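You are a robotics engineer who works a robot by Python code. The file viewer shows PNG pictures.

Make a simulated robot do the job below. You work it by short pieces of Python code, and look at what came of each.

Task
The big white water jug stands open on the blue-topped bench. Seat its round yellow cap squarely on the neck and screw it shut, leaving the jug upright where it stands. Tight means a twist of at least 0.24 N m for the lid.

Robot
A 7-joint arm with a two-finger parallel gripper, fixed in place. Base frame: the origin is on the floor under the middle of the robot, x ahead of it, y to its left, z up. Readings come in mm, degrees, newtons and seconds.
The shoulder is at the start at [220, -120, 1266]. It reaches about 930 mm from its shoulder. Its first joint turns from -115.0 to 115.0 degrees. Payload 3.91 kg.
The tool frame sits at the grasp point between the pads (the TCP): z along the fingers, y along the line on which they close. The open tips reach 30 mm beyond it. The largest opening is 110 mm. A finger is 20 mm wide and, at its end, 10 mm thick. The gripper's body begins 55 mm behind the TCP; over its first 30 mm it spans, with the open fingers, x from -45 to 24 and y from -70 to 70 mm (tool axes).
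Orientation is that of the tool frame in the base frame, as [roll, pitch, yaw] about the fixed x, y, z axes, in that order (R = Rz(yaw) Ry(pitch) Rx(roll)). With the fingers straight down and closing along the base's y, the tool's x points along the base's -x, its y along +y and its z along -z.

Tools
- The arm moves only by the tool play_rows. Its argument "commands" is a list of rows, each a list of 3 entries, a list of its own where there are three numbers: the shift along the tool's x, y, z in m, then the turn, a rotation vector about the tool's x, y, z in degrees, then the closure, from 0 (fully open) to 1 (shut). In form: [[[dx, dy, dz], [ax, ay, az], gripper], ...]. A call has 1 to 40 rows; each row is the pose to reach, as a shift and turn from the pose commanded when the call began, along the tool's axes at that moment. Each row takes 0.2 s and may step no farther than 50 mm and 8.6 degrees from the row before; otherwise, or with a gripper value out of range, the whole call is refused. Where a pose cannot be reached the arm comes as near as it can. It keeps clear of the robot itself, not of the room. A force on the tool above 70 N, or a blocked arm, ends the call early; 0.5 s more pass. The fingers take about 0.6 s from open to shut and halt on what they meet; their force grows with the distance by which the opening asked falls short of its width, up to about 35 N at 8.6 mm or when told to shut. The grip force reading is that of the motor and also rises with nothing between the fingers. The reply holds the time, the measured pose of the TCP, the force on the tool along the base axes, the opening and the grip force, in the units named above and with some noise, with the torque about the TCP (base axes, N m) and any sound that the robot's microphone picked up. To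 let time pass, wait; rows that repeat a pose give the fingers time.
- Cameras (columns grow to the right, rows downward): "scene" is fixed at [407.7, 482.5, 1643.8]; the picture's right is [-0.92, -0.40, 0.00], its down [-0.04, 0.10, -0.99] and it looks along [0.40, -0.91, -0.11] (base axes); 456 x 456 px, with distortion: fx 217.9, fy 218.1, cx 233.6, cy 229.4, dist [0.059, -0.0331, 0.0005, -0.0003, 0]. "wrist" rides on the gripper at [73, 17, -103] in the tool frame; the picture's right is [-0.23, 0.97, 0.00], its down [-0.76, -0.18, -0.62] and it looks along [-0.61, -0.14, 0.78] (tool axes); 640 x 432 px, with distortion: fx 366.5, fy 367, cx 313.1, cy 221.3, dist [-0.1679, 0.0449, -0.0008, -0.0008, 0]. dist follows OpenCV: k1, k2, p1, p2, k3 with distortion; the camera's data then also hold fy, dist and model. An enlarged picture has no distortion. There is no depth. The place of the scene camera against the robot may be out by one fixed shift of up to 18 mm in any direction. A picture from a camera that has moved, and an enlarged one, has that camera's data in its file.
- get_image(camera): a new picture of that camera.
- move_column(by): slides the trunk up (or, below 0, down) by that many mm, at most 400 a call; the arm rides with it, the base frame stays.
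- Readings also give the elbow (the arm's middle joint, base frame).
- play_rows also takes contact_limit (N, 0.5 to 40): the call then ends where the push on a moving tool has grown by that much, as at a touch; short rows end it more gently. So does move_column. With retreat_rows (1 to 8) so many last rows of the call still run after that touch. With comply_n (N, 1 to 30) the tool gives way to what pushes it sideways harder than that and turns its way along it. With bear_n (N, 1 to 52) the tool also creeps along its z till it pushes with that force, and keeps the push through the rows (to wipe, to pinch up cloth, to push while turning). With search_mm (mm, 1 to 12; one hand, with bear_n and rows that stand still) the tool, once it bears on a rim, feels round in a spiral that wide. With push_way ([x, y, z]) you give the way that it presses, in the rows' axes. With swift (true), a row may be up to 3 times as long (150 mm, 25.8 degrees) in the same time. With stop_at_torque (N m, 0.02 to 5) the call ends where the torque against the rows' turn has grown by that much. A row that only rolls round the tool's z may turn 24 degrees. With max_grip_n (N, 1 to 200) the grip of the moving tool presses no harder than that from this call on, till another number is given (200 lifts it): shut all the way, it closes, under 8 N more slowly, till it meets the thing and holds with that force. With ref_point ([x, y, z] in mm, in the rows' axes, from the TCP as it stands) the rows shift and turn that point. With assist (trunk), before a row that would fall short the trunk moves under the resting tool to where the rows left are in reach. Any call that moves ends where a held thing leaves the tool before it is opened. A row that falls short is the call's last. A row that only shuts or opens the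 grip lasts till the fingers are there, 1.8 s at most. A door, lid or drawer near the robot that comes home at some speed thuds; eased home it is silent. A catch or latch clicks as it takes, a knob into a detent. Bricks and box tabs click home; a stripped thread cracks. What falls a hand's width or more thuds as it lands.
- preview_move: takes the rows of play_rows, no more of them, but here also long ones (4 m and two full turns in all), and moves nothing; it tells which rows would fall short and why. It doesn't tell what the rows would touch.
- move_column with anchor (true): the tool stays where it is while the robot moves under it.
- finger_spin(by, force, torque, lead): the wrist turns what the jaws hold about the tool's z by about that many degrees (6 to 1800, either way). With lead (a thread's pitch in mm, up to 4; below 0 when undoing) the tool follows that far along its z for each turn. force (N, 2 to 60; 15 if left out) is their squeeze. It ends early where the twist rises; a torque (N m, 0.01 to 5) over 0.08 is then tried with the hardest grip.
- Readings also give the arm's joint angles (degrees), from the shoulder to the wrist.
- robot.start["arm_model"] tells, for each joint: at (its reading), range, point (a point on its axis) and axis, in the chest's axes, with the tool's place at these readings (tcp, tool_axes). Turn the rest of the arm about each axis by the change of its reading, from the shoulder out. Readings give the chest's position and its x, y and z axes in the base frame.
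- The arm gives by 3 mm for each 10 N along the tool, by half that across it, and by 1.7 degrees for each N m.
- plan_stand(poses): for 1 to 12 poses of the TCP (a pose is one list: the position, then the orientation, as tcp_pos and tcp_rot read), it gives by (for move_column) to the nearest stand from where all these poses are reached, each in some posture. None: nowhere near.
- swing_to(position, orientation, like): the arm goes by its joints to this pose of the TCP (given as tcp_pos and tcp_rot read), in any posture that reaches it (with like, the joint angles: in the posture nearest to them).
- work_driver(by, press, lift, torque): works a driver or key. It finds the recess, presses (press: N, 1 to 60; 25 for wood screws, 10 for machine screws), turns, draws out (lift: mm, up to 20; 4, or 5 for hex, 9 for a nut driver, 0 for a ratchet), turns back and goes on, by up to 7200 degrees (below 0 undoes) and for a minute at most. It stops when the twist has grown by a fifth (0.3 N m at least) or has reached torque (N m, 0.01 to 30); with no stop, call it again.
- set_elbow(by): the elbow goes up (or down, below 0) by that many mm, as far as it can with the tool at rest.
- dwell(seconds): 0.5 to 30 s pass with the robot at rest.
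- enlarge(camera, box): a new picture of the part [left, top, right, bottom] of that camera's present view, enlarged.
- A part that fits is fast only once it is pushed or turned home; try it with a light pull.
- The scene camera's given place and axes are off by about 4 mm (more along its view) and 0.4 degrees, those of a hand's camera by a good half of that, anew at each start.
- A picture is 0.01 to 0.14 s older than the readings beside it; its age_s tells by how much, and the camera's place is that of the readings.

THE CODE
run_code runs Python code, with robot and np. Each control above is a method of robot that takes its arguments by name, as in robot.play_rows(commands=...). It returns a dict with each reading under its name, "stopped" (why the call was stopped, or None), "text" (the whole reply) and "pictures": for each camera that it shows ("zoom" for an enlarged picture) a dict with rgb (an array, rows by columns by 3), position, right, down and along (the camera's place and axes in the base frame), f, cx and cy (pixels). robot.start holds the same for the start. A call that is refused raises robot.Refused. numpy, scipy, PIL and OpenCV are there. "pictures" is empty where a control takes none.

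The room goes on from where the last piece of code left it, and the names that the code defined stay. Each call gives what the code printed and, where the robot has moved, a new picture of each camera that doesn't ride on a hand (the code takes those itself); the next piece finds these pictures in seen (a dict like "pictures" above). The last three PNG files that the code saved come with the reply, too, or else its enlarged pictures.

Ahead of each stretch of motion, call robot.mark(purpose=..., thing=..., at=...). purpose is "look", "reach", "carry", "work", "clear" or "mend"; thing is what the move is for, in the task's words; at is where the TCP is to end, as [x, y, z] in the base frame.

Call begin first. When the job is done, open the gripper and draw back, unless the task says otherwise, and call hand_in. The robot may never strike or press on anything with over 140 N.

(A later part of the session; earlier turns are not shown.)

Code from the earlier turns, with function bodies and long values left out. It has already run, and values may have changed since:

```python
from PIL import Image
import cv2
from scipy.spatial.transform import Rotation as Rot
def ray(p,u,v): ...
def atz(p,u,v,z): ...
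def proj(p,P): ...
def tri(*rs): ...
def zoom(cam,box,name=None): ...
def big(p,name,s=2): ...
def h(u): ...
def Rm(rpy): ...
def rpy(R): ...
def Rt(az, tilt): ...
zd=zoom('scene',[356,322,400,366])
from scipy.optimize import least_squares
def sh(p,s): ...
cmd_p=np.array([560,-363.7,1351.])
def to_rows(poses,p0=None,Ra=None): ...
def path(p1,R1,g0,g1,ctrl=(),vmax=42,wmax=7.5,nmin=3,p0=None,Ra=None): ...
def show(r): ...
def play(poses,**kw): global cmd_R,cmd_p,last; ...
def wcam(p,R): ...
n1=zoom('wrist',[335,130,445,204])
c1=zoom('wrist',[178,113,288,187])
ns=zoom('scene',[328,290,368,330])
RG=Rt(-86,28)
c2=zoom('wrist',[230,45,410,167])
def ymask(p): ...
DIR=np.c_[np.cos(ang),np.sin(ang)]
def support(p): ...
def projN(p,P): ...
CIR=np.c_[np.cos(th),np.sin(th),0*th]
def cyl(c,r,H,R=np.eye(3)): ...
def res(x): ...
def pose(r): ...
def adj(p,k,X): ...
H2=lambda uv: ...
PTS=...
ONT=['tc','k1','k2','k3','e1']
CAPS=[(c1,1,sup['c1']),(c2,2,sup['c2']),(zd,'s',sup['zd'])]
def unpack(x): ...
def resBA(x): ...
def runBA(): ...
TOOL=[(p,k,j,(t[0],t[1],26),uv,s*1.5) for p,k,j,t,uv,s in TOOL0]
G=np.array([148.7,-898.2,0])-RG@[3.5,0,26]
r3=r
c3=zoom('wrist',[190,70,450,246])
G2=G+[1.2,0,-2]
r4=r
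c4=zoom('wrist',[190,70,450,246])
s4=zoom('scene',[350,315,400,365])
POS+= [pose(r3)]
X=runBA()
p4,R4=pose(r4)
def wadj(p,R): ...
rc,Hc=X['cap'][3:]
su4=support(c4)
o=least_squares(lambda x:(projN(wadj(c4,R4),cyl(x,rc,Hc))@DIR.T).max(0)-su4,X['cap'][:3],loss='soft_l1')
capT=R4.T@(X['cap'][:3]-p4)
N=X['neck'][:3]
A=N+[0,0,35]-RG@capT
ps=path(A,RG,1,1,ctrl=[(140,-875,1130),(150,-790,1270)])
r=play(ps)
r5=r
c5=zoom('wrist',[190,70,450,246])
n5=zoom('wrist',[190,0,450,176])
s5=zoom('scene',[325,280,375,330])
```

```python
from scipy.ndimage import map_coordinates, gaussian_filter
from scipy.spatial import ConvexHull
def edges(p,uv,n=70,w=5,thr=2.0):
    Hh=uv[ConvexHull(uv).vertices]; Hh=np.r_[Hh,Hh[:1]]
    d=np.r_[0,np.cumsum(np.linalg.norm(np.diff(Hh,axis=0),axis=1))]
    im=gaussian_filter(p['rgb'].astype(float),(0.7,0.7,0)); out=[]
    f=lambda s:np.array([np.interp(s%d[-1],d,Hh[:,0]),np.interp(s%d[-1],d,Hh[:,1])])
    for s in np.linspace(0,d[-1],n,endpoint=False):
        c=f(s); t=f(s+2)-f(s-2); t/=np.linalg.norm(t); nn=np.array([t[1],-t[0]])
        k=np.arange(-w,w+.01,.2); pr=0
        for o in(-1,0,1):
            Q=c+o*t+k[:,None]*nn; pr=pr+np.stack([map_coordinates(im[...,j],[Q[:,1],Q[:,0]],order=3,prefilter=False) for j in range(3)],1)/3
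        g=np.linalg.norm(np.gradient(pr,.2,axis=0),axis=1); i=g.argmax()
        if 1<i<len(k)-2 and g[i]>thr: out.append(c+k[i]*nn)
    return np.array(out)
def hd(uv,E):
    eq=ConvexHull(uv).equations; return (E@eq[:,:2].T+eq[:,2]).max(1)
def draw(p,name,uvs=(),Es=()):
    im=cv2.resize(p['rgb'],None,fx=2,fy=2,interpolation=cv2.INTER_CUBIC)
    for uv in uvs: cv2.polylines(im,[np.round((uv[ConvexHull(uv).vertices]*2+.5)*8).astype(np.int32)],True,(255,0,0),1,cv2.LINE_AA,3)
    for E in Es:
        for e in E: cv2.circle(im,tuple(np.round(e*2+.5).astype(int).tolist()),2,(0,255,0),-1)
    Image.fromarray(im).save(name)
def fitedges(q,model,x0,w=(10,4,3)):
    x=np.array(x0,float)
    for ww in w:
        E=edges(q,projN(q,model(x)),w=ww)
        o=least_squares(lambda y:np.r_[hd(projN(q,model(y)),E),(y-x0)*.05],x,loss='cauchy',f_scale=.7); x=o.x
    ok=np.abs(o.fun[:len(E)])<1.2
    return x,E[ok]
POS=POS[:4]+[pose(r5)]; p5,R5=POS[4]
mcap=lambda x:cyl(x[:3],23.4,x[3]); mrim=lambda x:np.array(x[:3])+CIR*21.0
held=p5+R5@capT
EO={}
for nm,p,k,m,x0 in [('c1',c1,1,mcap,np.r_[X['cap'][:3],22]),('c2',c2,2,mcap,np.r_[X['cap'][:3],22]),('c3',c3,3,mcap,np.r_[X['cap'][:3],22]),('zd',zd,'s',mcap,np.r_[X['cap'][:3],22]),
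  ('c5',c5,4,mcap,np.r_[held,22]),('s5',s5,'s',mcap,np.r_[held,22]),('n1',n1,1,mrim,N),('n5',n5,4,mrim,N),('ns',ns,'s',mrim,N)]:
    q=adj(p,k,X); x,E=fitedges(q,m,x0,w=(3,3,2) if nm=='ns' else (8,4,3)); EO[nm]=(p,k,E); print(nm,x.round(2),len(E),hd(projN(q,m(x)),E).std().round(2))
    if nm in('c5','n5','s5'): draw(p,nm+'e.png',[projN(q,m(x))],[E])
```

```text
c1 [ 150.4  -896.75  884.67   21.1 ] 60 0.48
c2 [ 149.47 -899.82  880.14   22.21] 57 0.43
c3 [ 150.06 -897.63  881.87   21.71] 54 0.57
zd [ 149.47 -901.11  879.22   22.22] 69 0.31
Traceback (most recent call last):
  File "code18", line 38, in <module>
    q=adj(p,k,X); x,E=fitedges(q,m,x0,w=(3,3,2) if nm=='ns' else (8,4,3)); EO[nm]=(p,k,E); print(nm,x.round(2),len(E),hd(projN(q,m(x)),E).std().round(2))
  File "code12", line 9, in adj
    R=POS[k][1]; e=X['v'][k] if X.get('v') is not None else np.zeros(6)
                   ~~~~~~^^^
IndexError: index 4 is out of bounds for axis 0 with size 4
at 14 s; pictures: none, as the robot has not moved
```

```python
X['v']=np.r_[X['v'],np.zeros((1,6))]
for nm,p,k,m,x0 in [('c5',c5,4,mcap,np.r_[held,22]),('s5',s5,'s',mcap,np.r_[held,22]),('n1',n1,1,mrim,N),('n5',n5,4,mrim,N),('ns',ns,'s',mrim,N)]:
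    q=adj(p,k,X); x,E=fitedges(q,m,x0,w=(3,3,2) if nm=='ns' else (8,4,3)); EO[nm]=(p,k,E); print(nm,x.round(2),len(E),hd(projN(q,m(x)),E).std().round(2))
    if nm in('c5','n5','s5'): draw(p,nm+'e.png',[projN(q,m(x))],[E])
PTS['k2'].append((c5,4,(7,405),1)); PTS['k3'].append((c5,4,(104,611),1))
TOOL+=[(c5,4,4,(10,-23.6,26),(304,435),3),(c5,4,4,(10,23.6,26),(868,309),3)]
def unpack(x):
    n=len(POS); X={'s':x[:6],'w':x[6:12],'cap':x[12:17],'neck':x[17:21],'held':x[21:24],'v':x[24:24+6*n].reshape(n,6)}
    X['P']=dict(zip(PTS,x[24+6*n:].reshape(-1,3))); return X
def resBA(x):
    X=unpack(x); r=[X['s'][:3]/10,X['s'][3:]/.3,X['w'][:3]/1.6,X['w'][3:]/.2,(X['v'][:,:3]/.5).ravel(),(X['v'][:,3:]/.07).ravel()]
    for n,ob in PTS.items():
        for p,k,uv,s in ob: r.append((proj(adj(p,k,X),X['P'][n])-H2(uv))/s)
    r.append([(X['P'][n][2]-X['cap'][2])/1 for n in ONT])
    X0=dict(X,v=None)
    for p,k,j,t,uv,s in TOOL: r.append((proj(adj(p,k,X0),POS[j][0]+POS[j][1]@t)-H2(uv))/s)
    c=X['cap'];Nn=X['neck']
    for nm,(p,k,E) in EO.items():
        M=Nn[:3]+CIR*Nn[3] if nm[0]=='n' else cyl(X['held'] if nm in('c5','s5') else c[:3],c[3],c[4])
        r.append(hd(projN(adj(p,k,X),M),E)/1.5)
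    r.append((R5.T@(X['held']-p5)-R4.T@(c[:3]-p4))/1.0)
    return np.concatenate(r)
x0=np.r_[X['s'],X['w'],X['cap'],X['neck'],held,np.zeros(30),np.ravel(list(X['P'].values()))]
o=least_squares(resBA,x0,x_scale='jac',max_nfev=30); X=unpack(o.x); C=np.linalg.inv(o.jac.T@o.jac)
for k in('s','w','cap','neck','held','v'): print(k,X[k].round(2))
J=np.zeros((3,len(x0))); J[:,17:20]=np.eye(3); J[:,21:24]=-np.eye(3)
print(o.cost,'neck - held',J@o.x,np.sqrt(np.diag(J@C@J.T)))
print(robot.get_image(camera='wrist')['text'])
```

```text
c5 [ 313.04 -733.19 1173.97   21.54] 57 0.55
s5 [ 312.25 -746.97 1169.26   22.31] 47 0.53
n1 [ 312.05 -735.59 1137.47] 68 0.2
n5 [ 311.77 -735.49 1136.58] 59 0.25
ns [ 312.83 -728.26 1140.45] 63 0.34
s [-0.76 -8.05  4.03 -0.2   0.19  0.25]
w [-2.27  0.23  0.67 -0.04  0.13  0.2 ]
cap [ 149.59 -898.54  881.43   23.4    21.78]
neck [ 311.83 -735.79 1137.35   21.  ]
held [ 313.06 -733.77 1174.46]
v [[ 0.03 -0.05  0.07 -0.01 -0.    0.  ]
 [-0.35 -0.02 -0.02 -0.03  0.01  0.02]
 [ 0.98  0.21 -0.03  0.05 -0.05  0.  ]
 [-0.93 -0.03 -0.26  0.02  0.02 -0.04]
 [ 0.26 -0.12  0.51 -0.02 -0.01 -0.  ]]
50.848757822479904 neck - held [ -1.22304821  -2.01815168 -37.11529121] [0.09676702 0.32945965 0.27197062]
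taken
at 14 s; pictures: c5e.png, s5e.png, n5e.png
```

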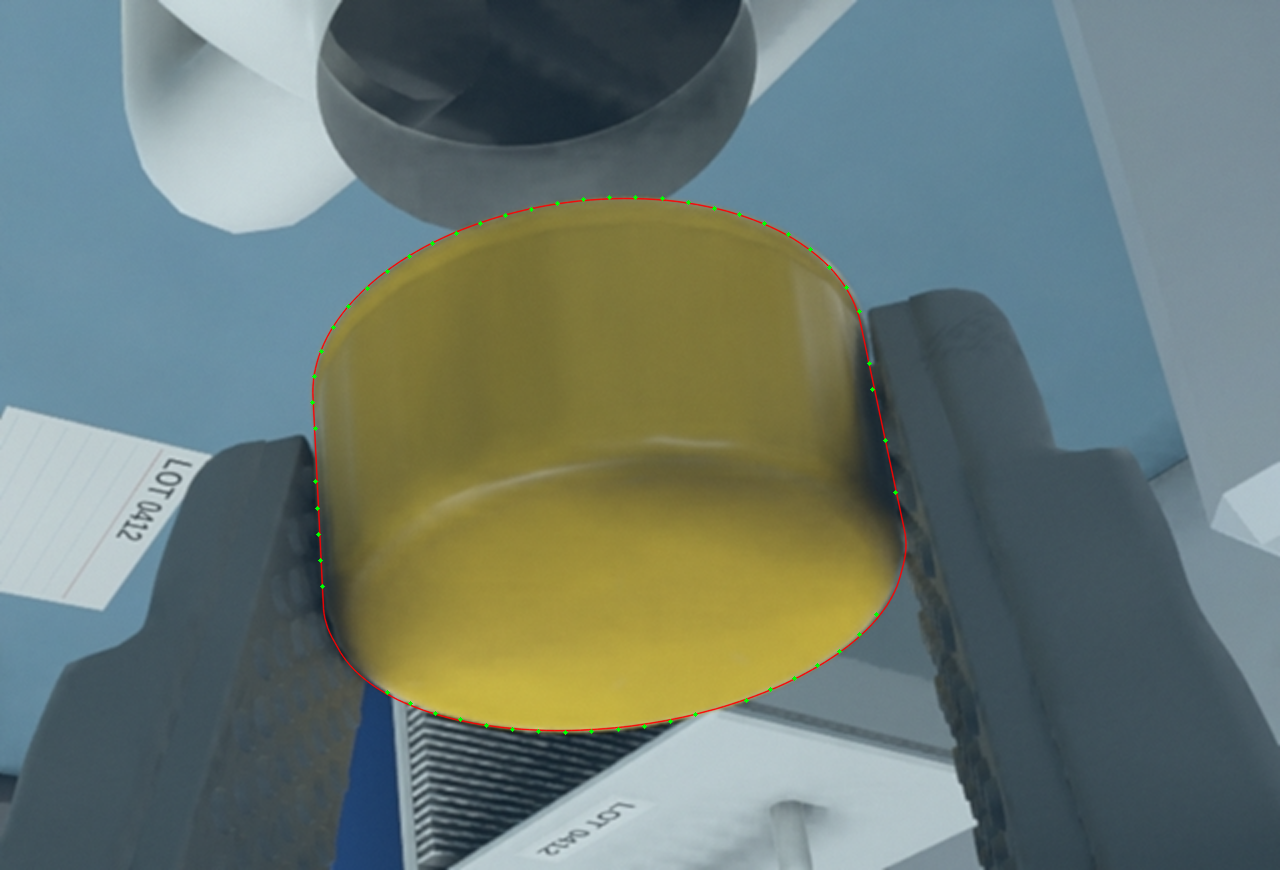

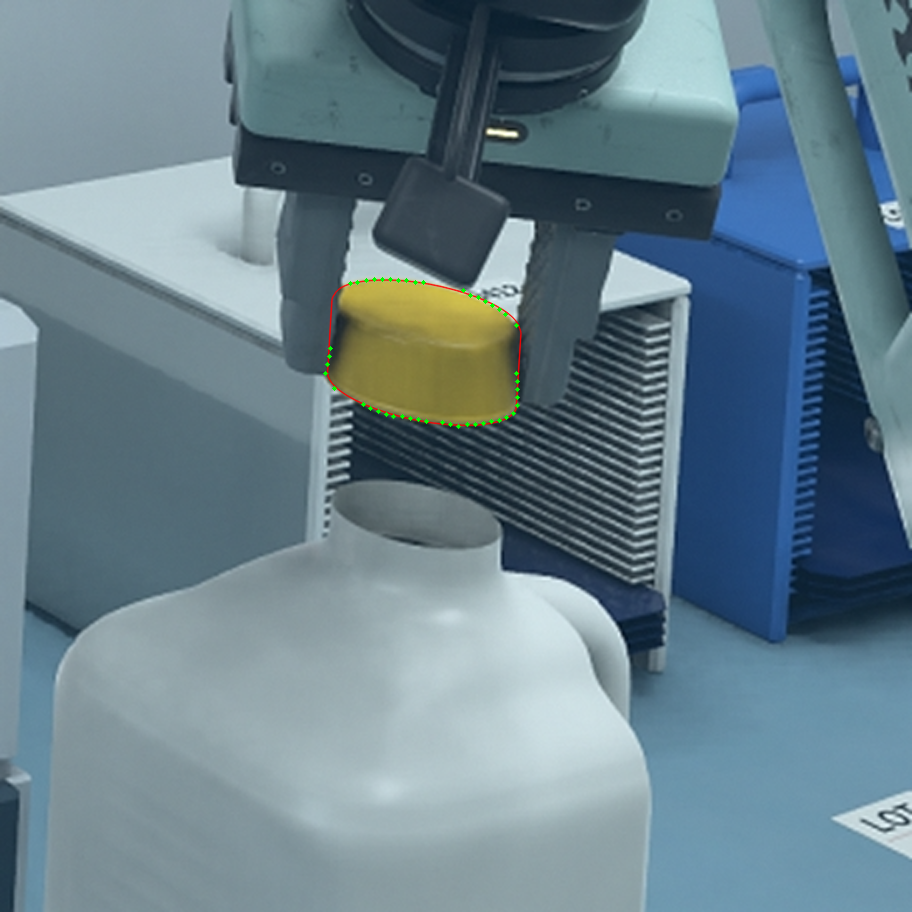

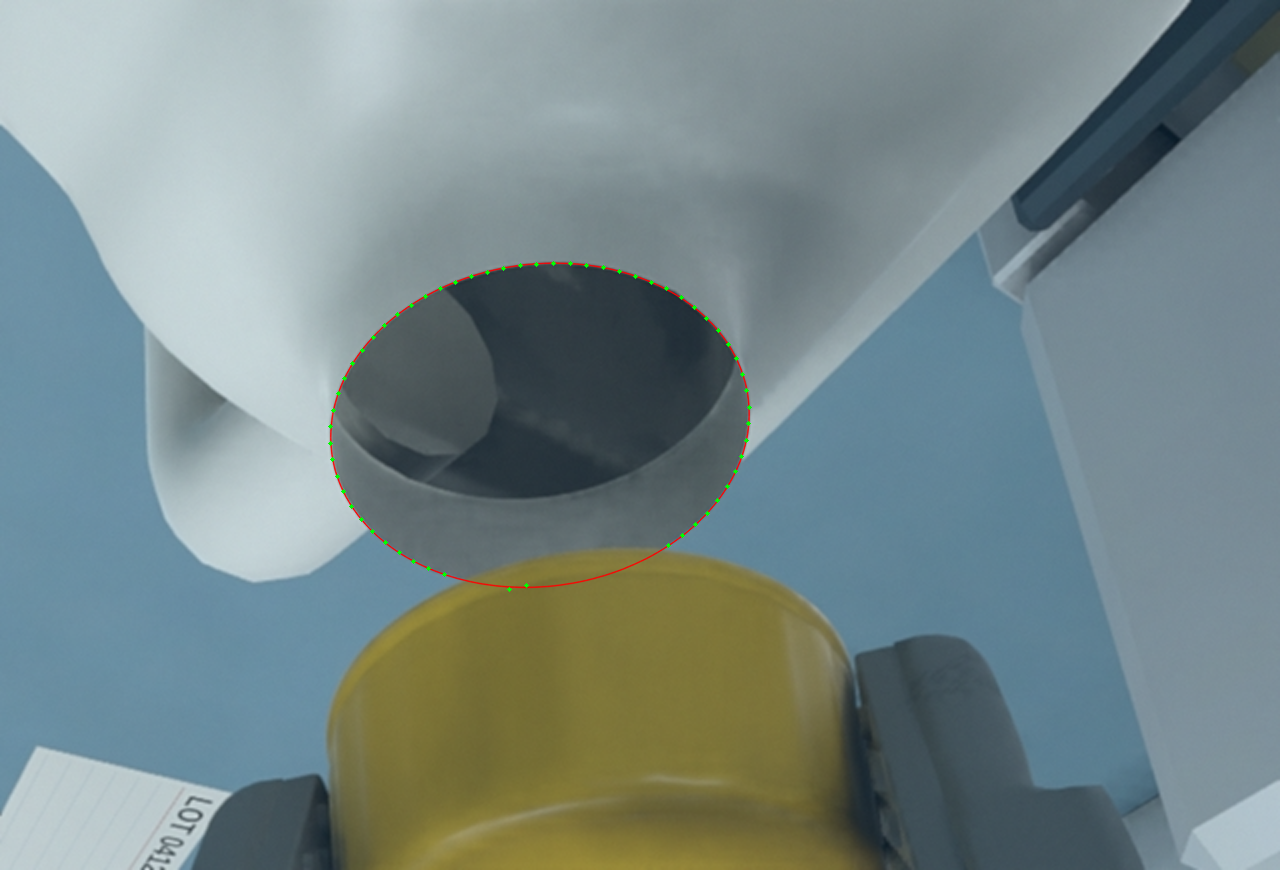

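```python
N=X['neck'][:3].copy(); capT=R5.T@(X['held']-p5-X['v'][4][:3])
print(cmd_p, N-R5@capT)
B=np.array([310.7,-725.6,1172.])
robot.mark(purpose='carry',thing='round yellow cap',at=[310.7,-725.0,1155.])
r=play(path(B,RG,1,1,vmax=11)); r6=r
n6=zoom('wrist',[190,40,450,216]); big(n6,'n6.png')
s6=zoom('scene',[328,290,368,330]); big(s6,'s6.png')
p6,R6=pose(r6); print('cap-neck',p6+R6@capT-N)
camT=R5.T@(c5['position']-p5); print('tcp from cam',n6['position']-R6@camT)
q=wadj(n6,R6); draw(n6,'n6e.png',[projN(q,mrim(N)),projN(q,cyl(p6+R6@capT,23.4,21.8))])
```

```text
[ 311.92694627 -724.73476975 1204.26522215] [ 310.73452447 -724.83439682 1169.19141811]
time_s: 15.7
tcp_pos: [311.1, -724.1, 1173.6]
tcp_rot: [179.7, 28.0, 94.0]
wrist_force: [0.7, 0.7, 1.6]
moment: [0.01, -0.02, 0.0]
width: 46.4
grip_force: 26.8
joint angles: [69.5, 34.5, -15.5, 100.3, 19.3, 19.0, -11.0]
elbow: [299.8, -354.1, 1560.6]
joints allow a turn about the tool's z of: [220.0, -230.0]
trunk travel left (down, up): [-841.0, 149.0]
chest position: [219.6, -0.8, 1265.3]
chest axes: [[1.0, 0.0, -0.0006], [0.0, 1.0, 0.0013], [0.0006, -0.0013, 1.0]]
cap-neck [0.34635868 0.73249317 4.40858189]
tcp from cam [ 310.40296522 -724.98516729 1174.4       ]
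at 16 s; pictures: scene, n6.png, s6.png, n6e.png
```

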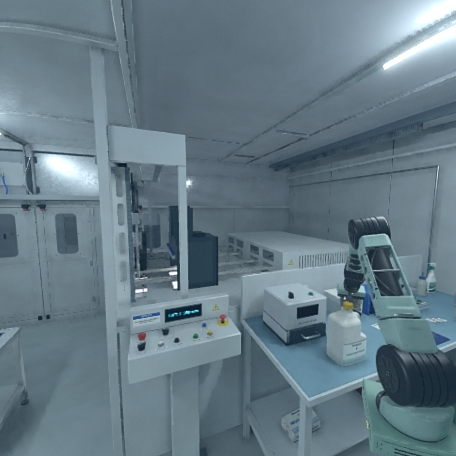

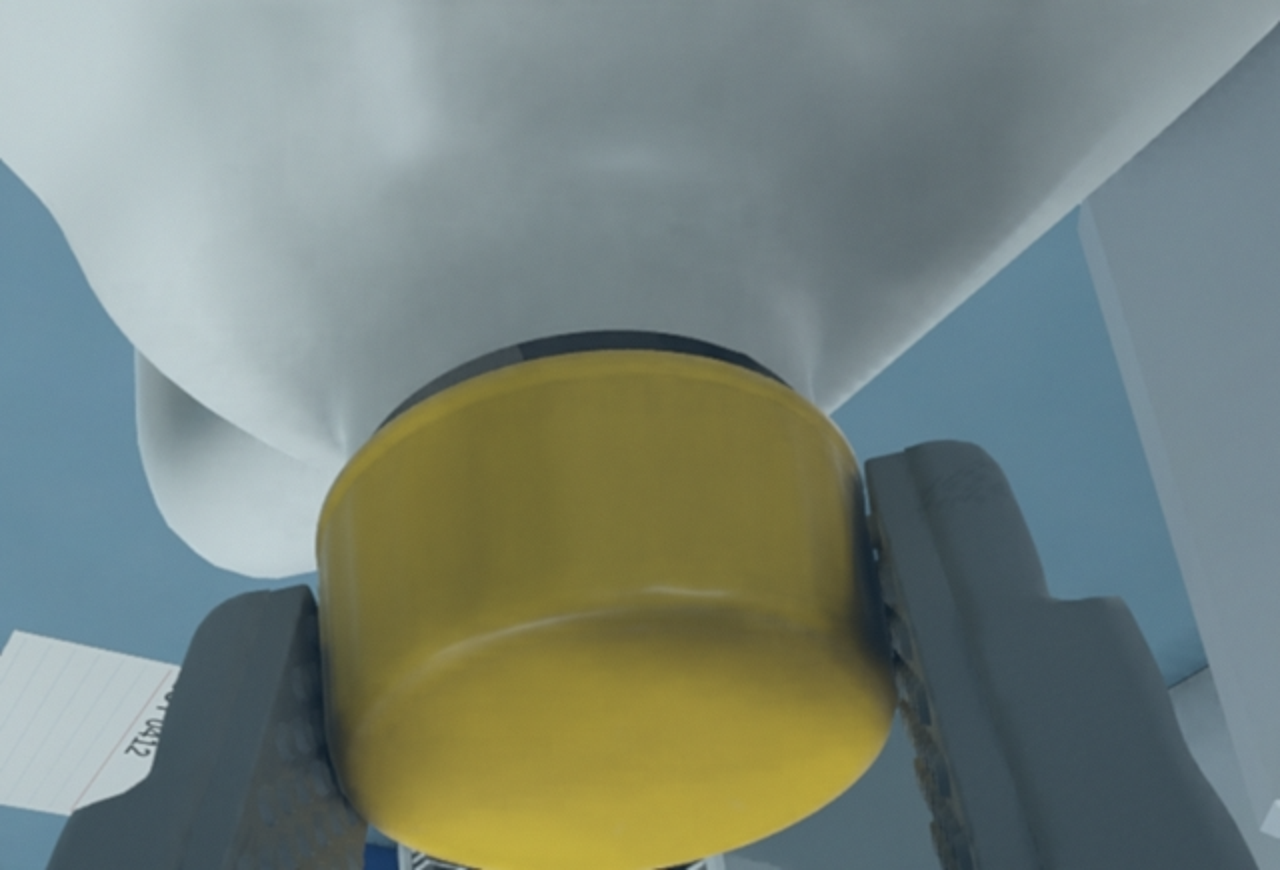

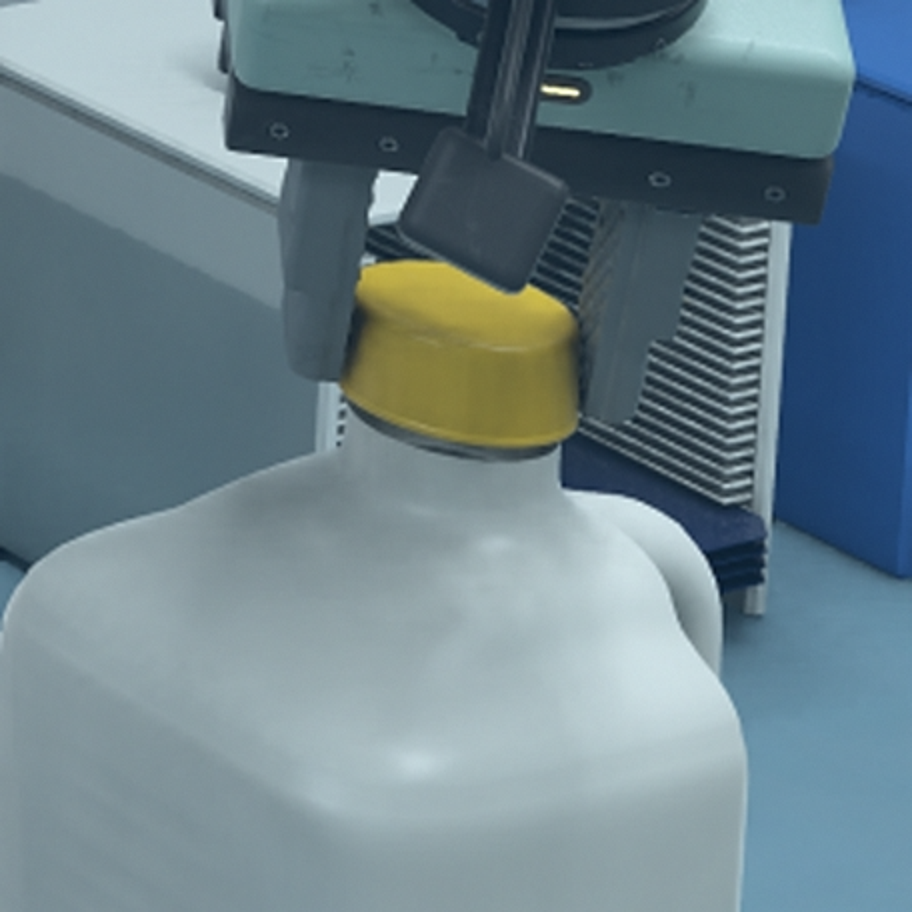

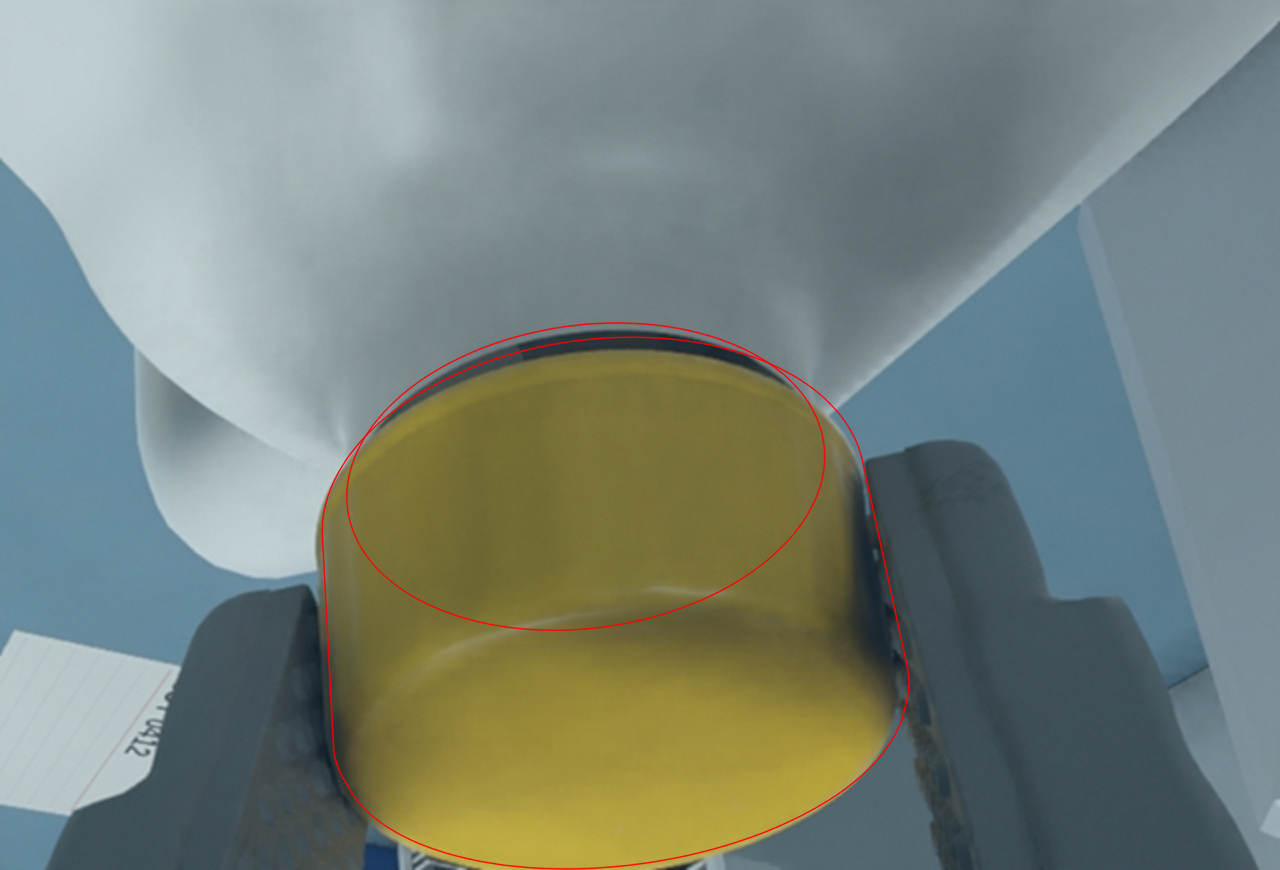

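```python
robot.mark(purpose='carry',thing='round yellow cap',at=[310.6,-725.0,1155.])
ps=[(B+[-0.1,0,-3*i],RG,1) for i in range(1,9)]
r=play(ps,contact_limit=5); r7=r
n7=zoom('wrist',[190,70,450,246]); big(n7,'n7.png')
s7=zoom('scene',[328,290,368,330]); big(s7,'s7.png')
p7,R7=pose(r7); print('cap-neck',p7+R7@capT-N)
```

```text
time_s: 17.1
tcp_pos: [310.5, -725.2, 1166.3]
tcp_rot: [180.0, 28.0, 94.1]
wrist_force: [0.1, 0.9, 0.2]
moment: [-0.03, 0.1, 0.01]
width: 46.4
grip_force: 27.5
joint angles: [69.7, 35.3, -15.1, 100.5, 19.5, 18.0, -11.2]
elbow: [299.4, -358.8, 1557.9]
joints allow a turn about the tool's z of: [220.0, -230.0]
trunk travel left (down, up): [-841.0, 149.0]
chest position: [219.9, -1.6, 1265.6]
chest axes: [[1.0, 0.0, -0.0005], [0.0, 1.0, 0.0011], [0.0005, -0.0011, 1.0]]
stopped in row 4: the force on the tool changed by as much as was asked; the commanded pose now lies on the row's line, as far along as the tool got
cap-neck [-0.4083062 -0.3786201 -2.8924688]
at 17 s; pictures: scene, n7.png, s7.png
```

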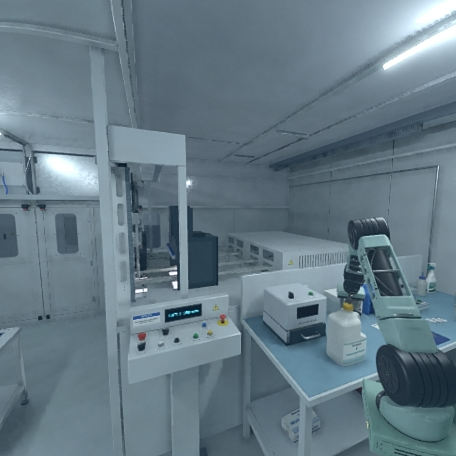

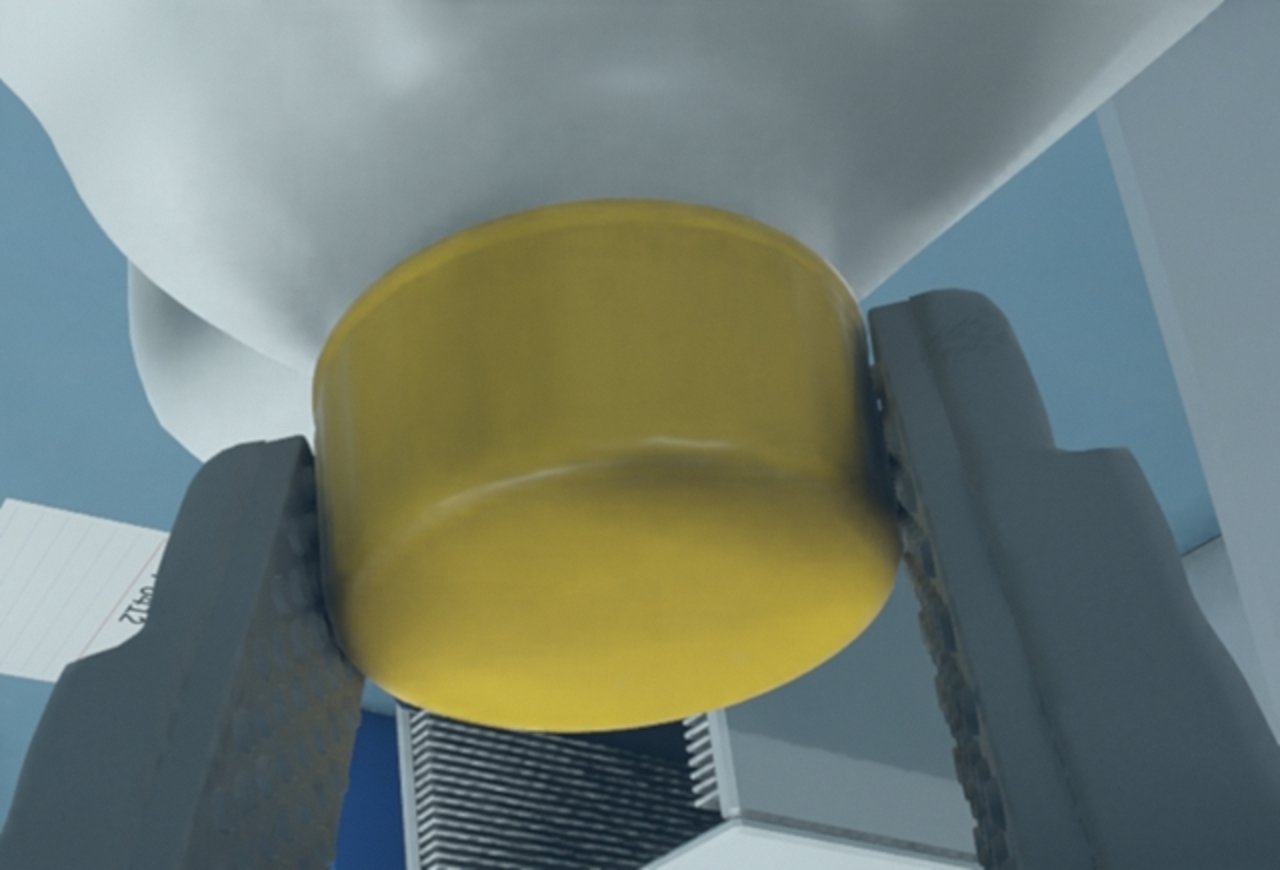

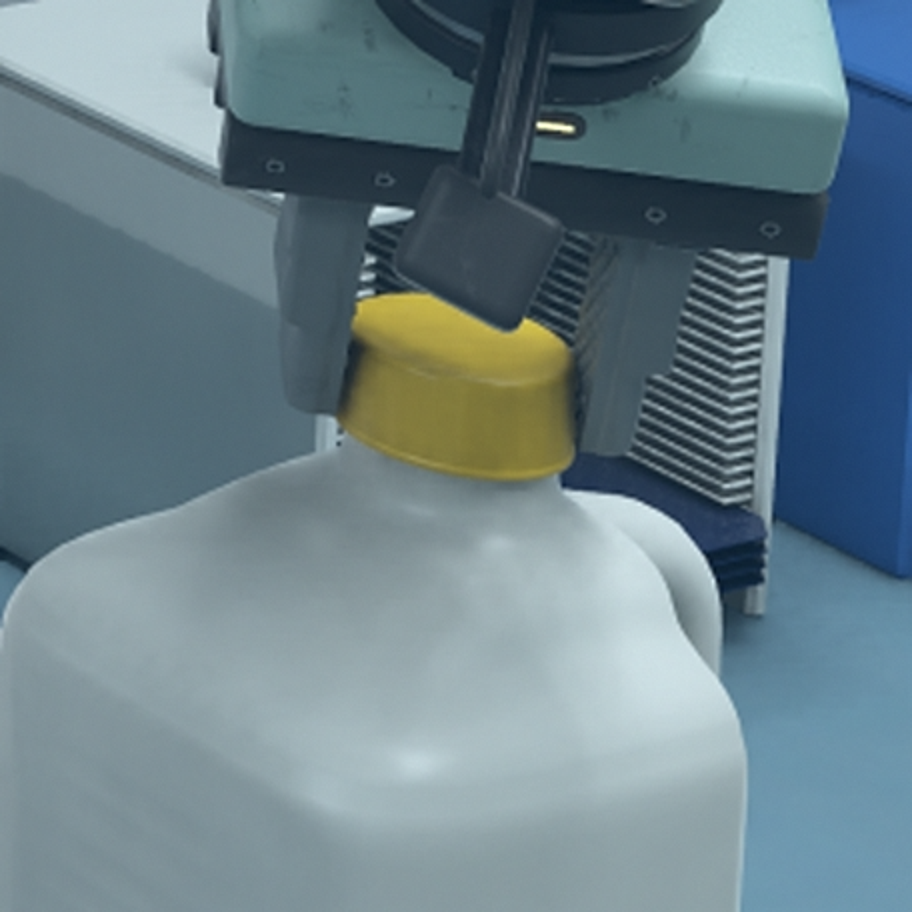

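```python
cmd_p=np.array([310.6,-725.6,1166.]); cmd_R=RG.copy()
down=[float(x) for x in RG.T@[0,0,-1]]
robot.mark(purpose='work',thing='round yellow cap',at=[310.6,-725.2,1165.])
r=robot.play_rows(commands=[[[0,0,0],[0,0,0],1]]*3,bear_n=6,push_way=down); r8=r; print(r['text'])
n8=zoom('wrist',[190,70,450,246]); big(n8,'n8.png')
s8=zoom('scene',[328,290,368,330]); big(s8,'s8.png')
p8,R8=pose(r8); print('cap-neck',p8+R8@capT-N)
F=np.array(r['wrist_force']);M=np.array(r['moment']); print('moment about cap',M-np.cross(R8@capT/1000,F))
```

```text
time_s: 17.9
tcp_pos: [310.5, -725.0, 1166.2]
tcp_rot: [179.9, 28.2, 94.2]
wrist_force: [0.8, 1.4, 6.7]
mean force: [0.03, 0.48, 3.43]
moment: [0.01, -0.01, 0.0]
width: 46.4
grip_force: 27.0
joint angles: [69.9, 35.2, -14.8, 100.7, 19.6, 17.6, -11.4]
elbow: [298.4, -357.2, 1557.7]
joints allow a turn about the tool's z of: [220.0, -230.0]
trunk travel left (down, up): [-841.0, 149.0]
chest position: [219.8, -1.5, 1265.7]
chest axes: [[1.0, 0.0, -0.0005], [0.0, 1.0, 0.001], [0.0005, -0.001, 1.0]]
cap-neck [-0.32310984 -0.28338702 -2.95360557]
moment about cap [ 0.03964033  0.02222317 -0.01027234]
at 18 s; pictures: scene, n8.png, s8.png
```

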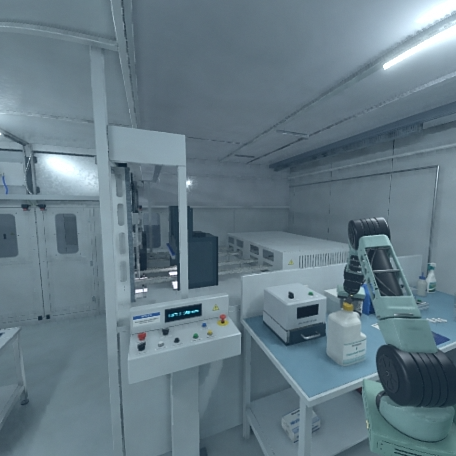

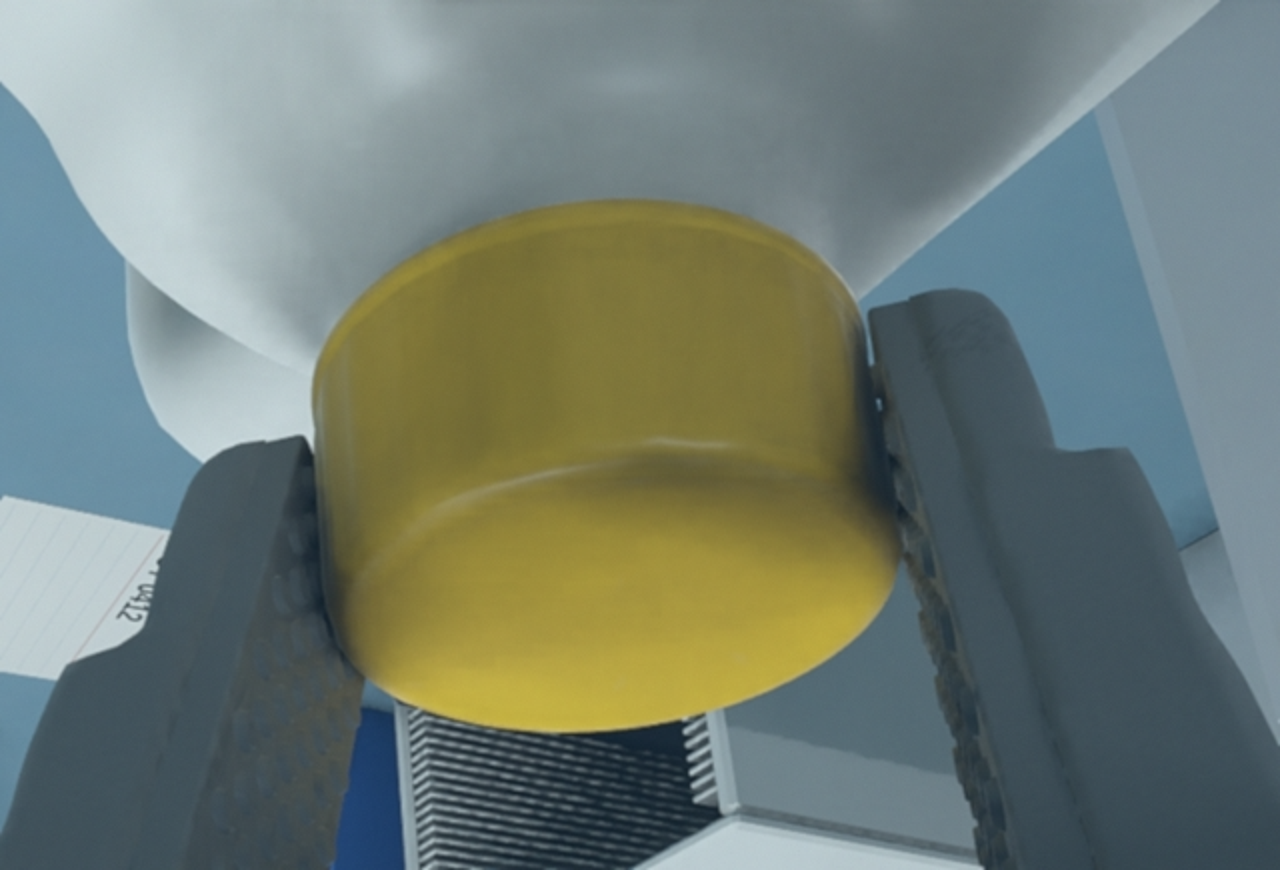

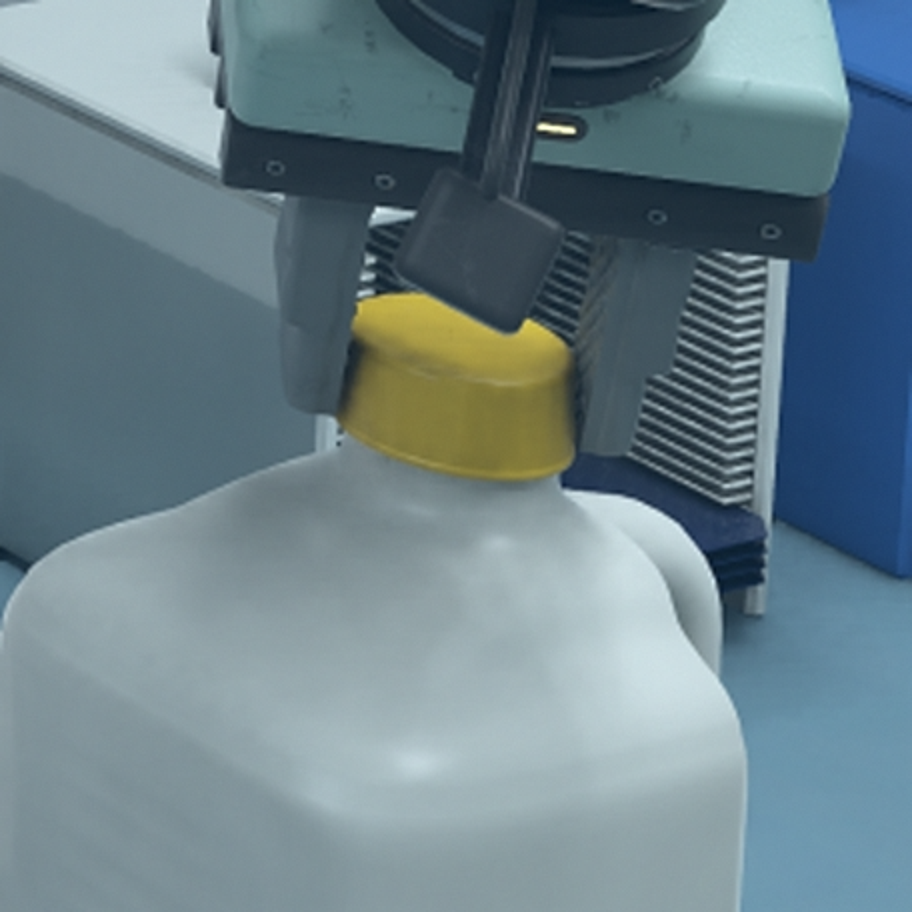

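```python
dn=np.array(down); n=14
angs=60*(1-np.cos(np.pi*np.arange(1,n+1)/n))/2
rows=[]
for a in angs:
    Rr=Rot.from_rotvec(dn*a,degrees=True).as_matrix()
    rows.append([[float(x) for x in (capT-Rr@capT)/1000],[float(x) for x in dn*a],1])
pv=robot.preview_move(commands=rows)['text']; print(pv)
if 'every row' in pv:
    robot.mark(purpose='work',thing='round yellow cap',at=[float(x) for x in p8+RG@np.array(rows[-1][0])*1000])
    r=robot.play_rows(commands=rows,bear_n=5,push_way=down,stop_at_torque=0.25); r9=r; print(r['text'])
    n9=zoom('wrist',[190,70,450,246]); big(n9,'n9.png')
    s9=zoom('scene',[328,290,368,330]); big(s9,'s9.png')
    j9=zoom('scene',[318,296,394,372]); big(j9,'j9.png')
    p9,R9=pose(r9); print('cap-neck',p9+R9@capT-N)
```

```text
every row is in reach
time_s: 21.1
tcp_pos: [319.7, -728.3, 1164.7]
tcp_rot: [179.4, 28.0, 33.8]
wrist_force: [0.0, 0.3, 5.9]
moment: [-0.28, -0.18, 0.03]
width: 46.4
grip_force: 27.1
joint angles: [40.0, 56.2, -56.2, 84.3, 24.5, 46.5, 55.2]
elbow: [451.0, -358.9, 1462.1]
joints allow a turn about the tool's z of: [140.0, -280.0]
trunk travel left (down, up): [-841.0, 149.0]
chest position: [220.1, -1.5, 1265.6]
chest axes: [[1.0, 0.0, -0.0007], [0.0, 1.0, 0.001], [0.0007, -0.001, 1.0]]
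cap-neck [-1.00531723  0.96024112 -4.48956178]
at 21 s; pictures: scene, n9.png, s9.png, j9.png
```

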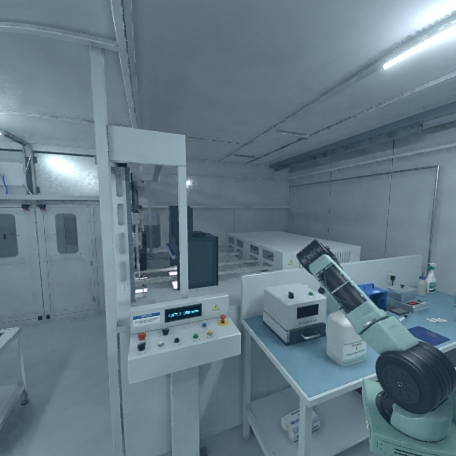

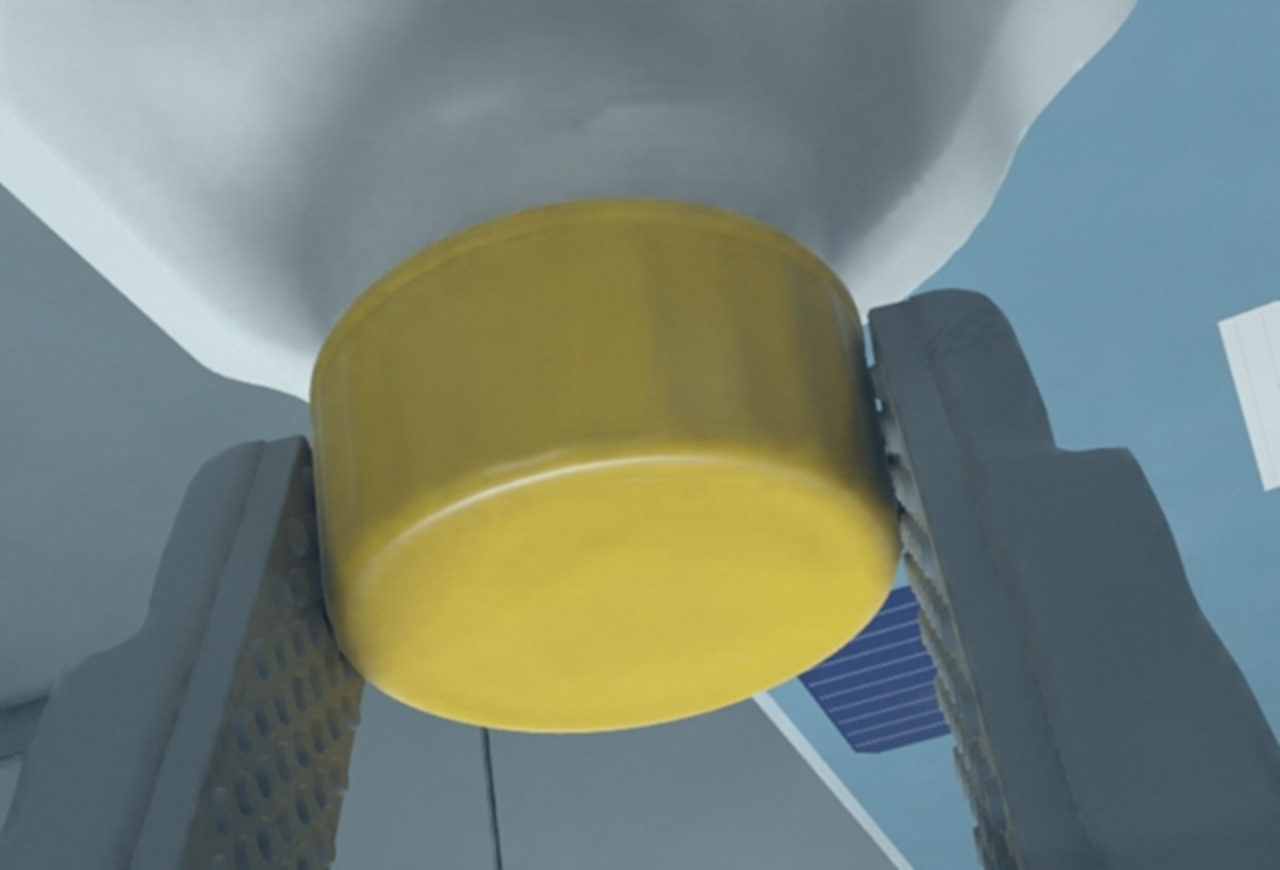

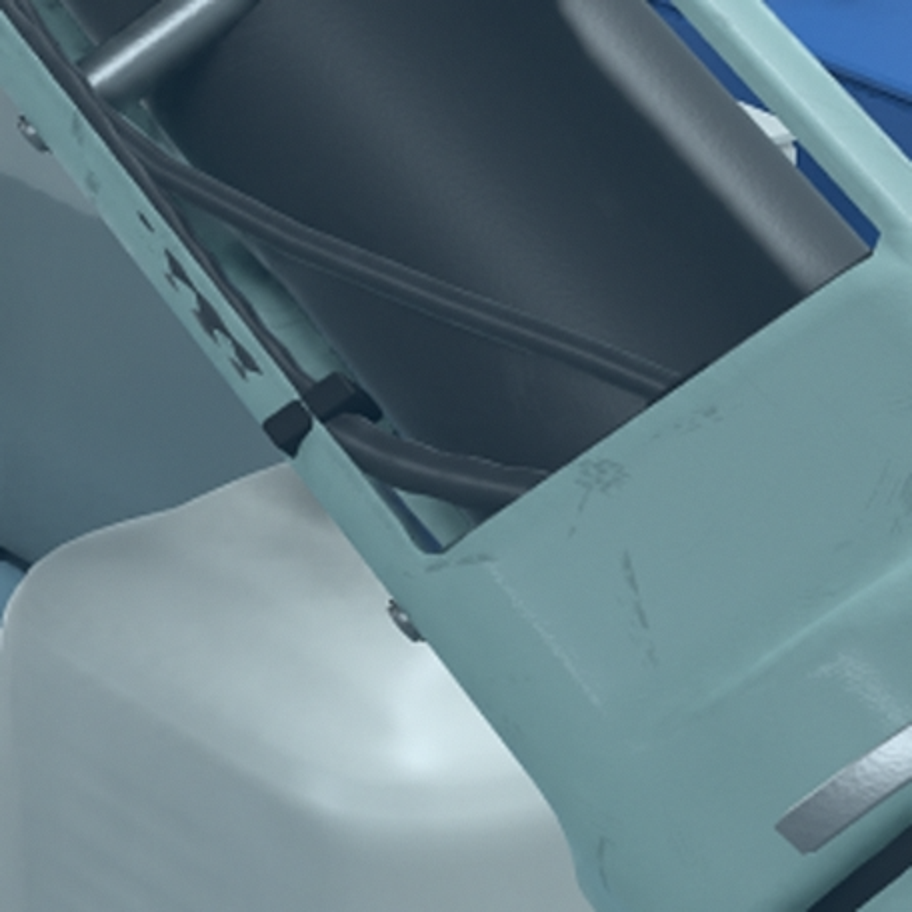

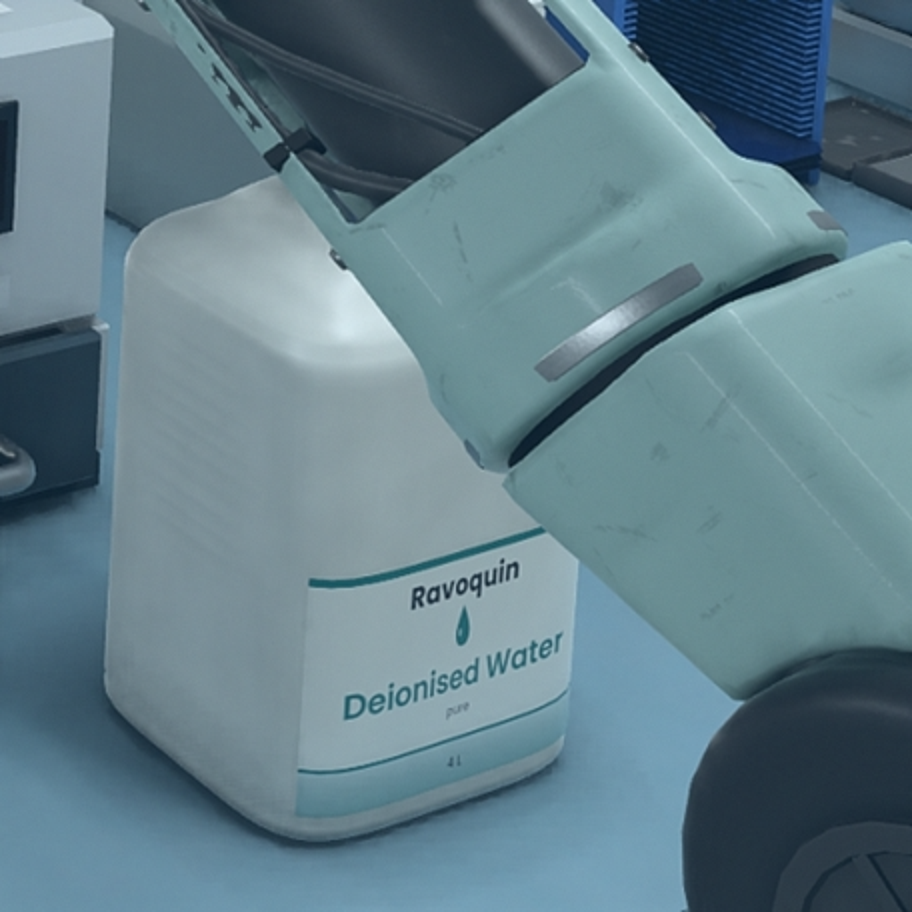

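```python
cmd_p=np.array([310.6,-725.6,0])+RG@np.array(rows[-1][0])*1000; cmd_p[2]=1163.2; cmd_R=Rt(-146,28)
V=np.array([312.0,-735.8,1162.5])
ps=[(cmd_p.copy(),cmd_R.copy(),0.40)]
tl=[25,18,10.5,4,0]; az=[-145,-142,-138.5,-133.2,-126]
for t,a in zip(tl,az): ps.append((V+(cmd_p-V)*t/28,Rt(a,t),0.40))
a=-126
for d in [13,18,21,22,22,22,22,20,16,10,4]:
    a+=d; ps.append((V.copy(),Rt(a,0),0.40))
print(a,cmd_p)
pv=robot.preview_move(commands=to_rows(ps))['text']; print(pv)
if 'every row' in pv:
    robot.mark(purpose='reach',thing='round yellow cap',at=[float(x) for x in V])
    r=play(ps); r10=r
    n10=zoom('wrist',[190,60,450,236]); big(n10,'n10.png')
    s10=zoom('scene',[328,290,368,330]); big(s10,'s10.png')
    p10,R10=pose(r10); q=wadj(n10,R10)
    x,E=fitedges(q,mcap,np.r_[N+[0,0,-4],21.8],w=(12,6,3)); print(x,len(E),'tcp from cam',n10['position']-R10@camT)
    draw(n10,'n10e.png',[projN(q,mcap(x))],[E])
```

```text
64 [ 320.55121158 -730.29761482 1163.2       ]
would fall short: row 15, 16, 17 (row 15: joint 7 at its end (1 is at the shoulder); short by 0.0 mm and 20.0 degrees; another posture of the arm reaches the last pose; with assist the robot looks for a place from which the rows are in reach)
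at 21 s; pictures: scene
```

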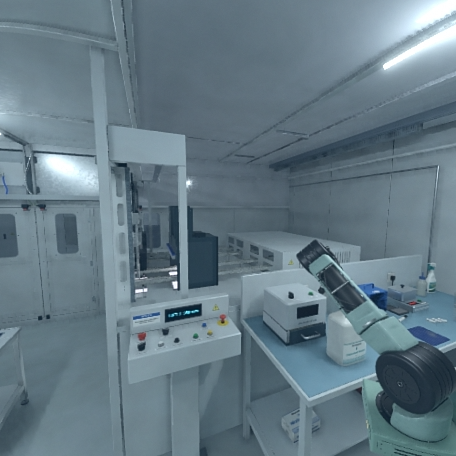

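```python
ps=ps[:6]; a=-126
for d in [13,19,22,22,22,22,20,15,6]:
    a+=d; ps.append((V.copy(),Rt(a,0),0.40))
print(a)
pv=robot.preview_move(commands=to_rows(ps))['text']; print(pv)
if 'every row' in pv:
    robot.mark(purpose='reach',thing='round yellow cap',at=[float(x) for x in V])
    r=play(ps); r10=r
    n10=zoom('wrist',[190,60,450,236]); big(n10,'n10.png')
    s10=zoom('scene',[328,290,368,330]); big(s10,'s10.png')
    p10,R10=pose(r10); q=wadj(n10,R10)
    x,E=fitedges(q,mcap,np.r_[N+[0,0,-4],21.8],w=(12,6,3)); print(x,len(E),'tcp from cam',n10['position']-R10@camT)
    draw(n10,'n10e.png',[projN(q,mcap(x))],[E])
```

```text
35
would fall short: row 15 (row 15: joint 7 at its end (1 is at the shoulder); short by 2.0 mm and 37.0 degrees; another posture of the arm reaches the last pose; with assist the robot looks for a place from which the rows are in reach)
at 21 s; pictures: scene
```

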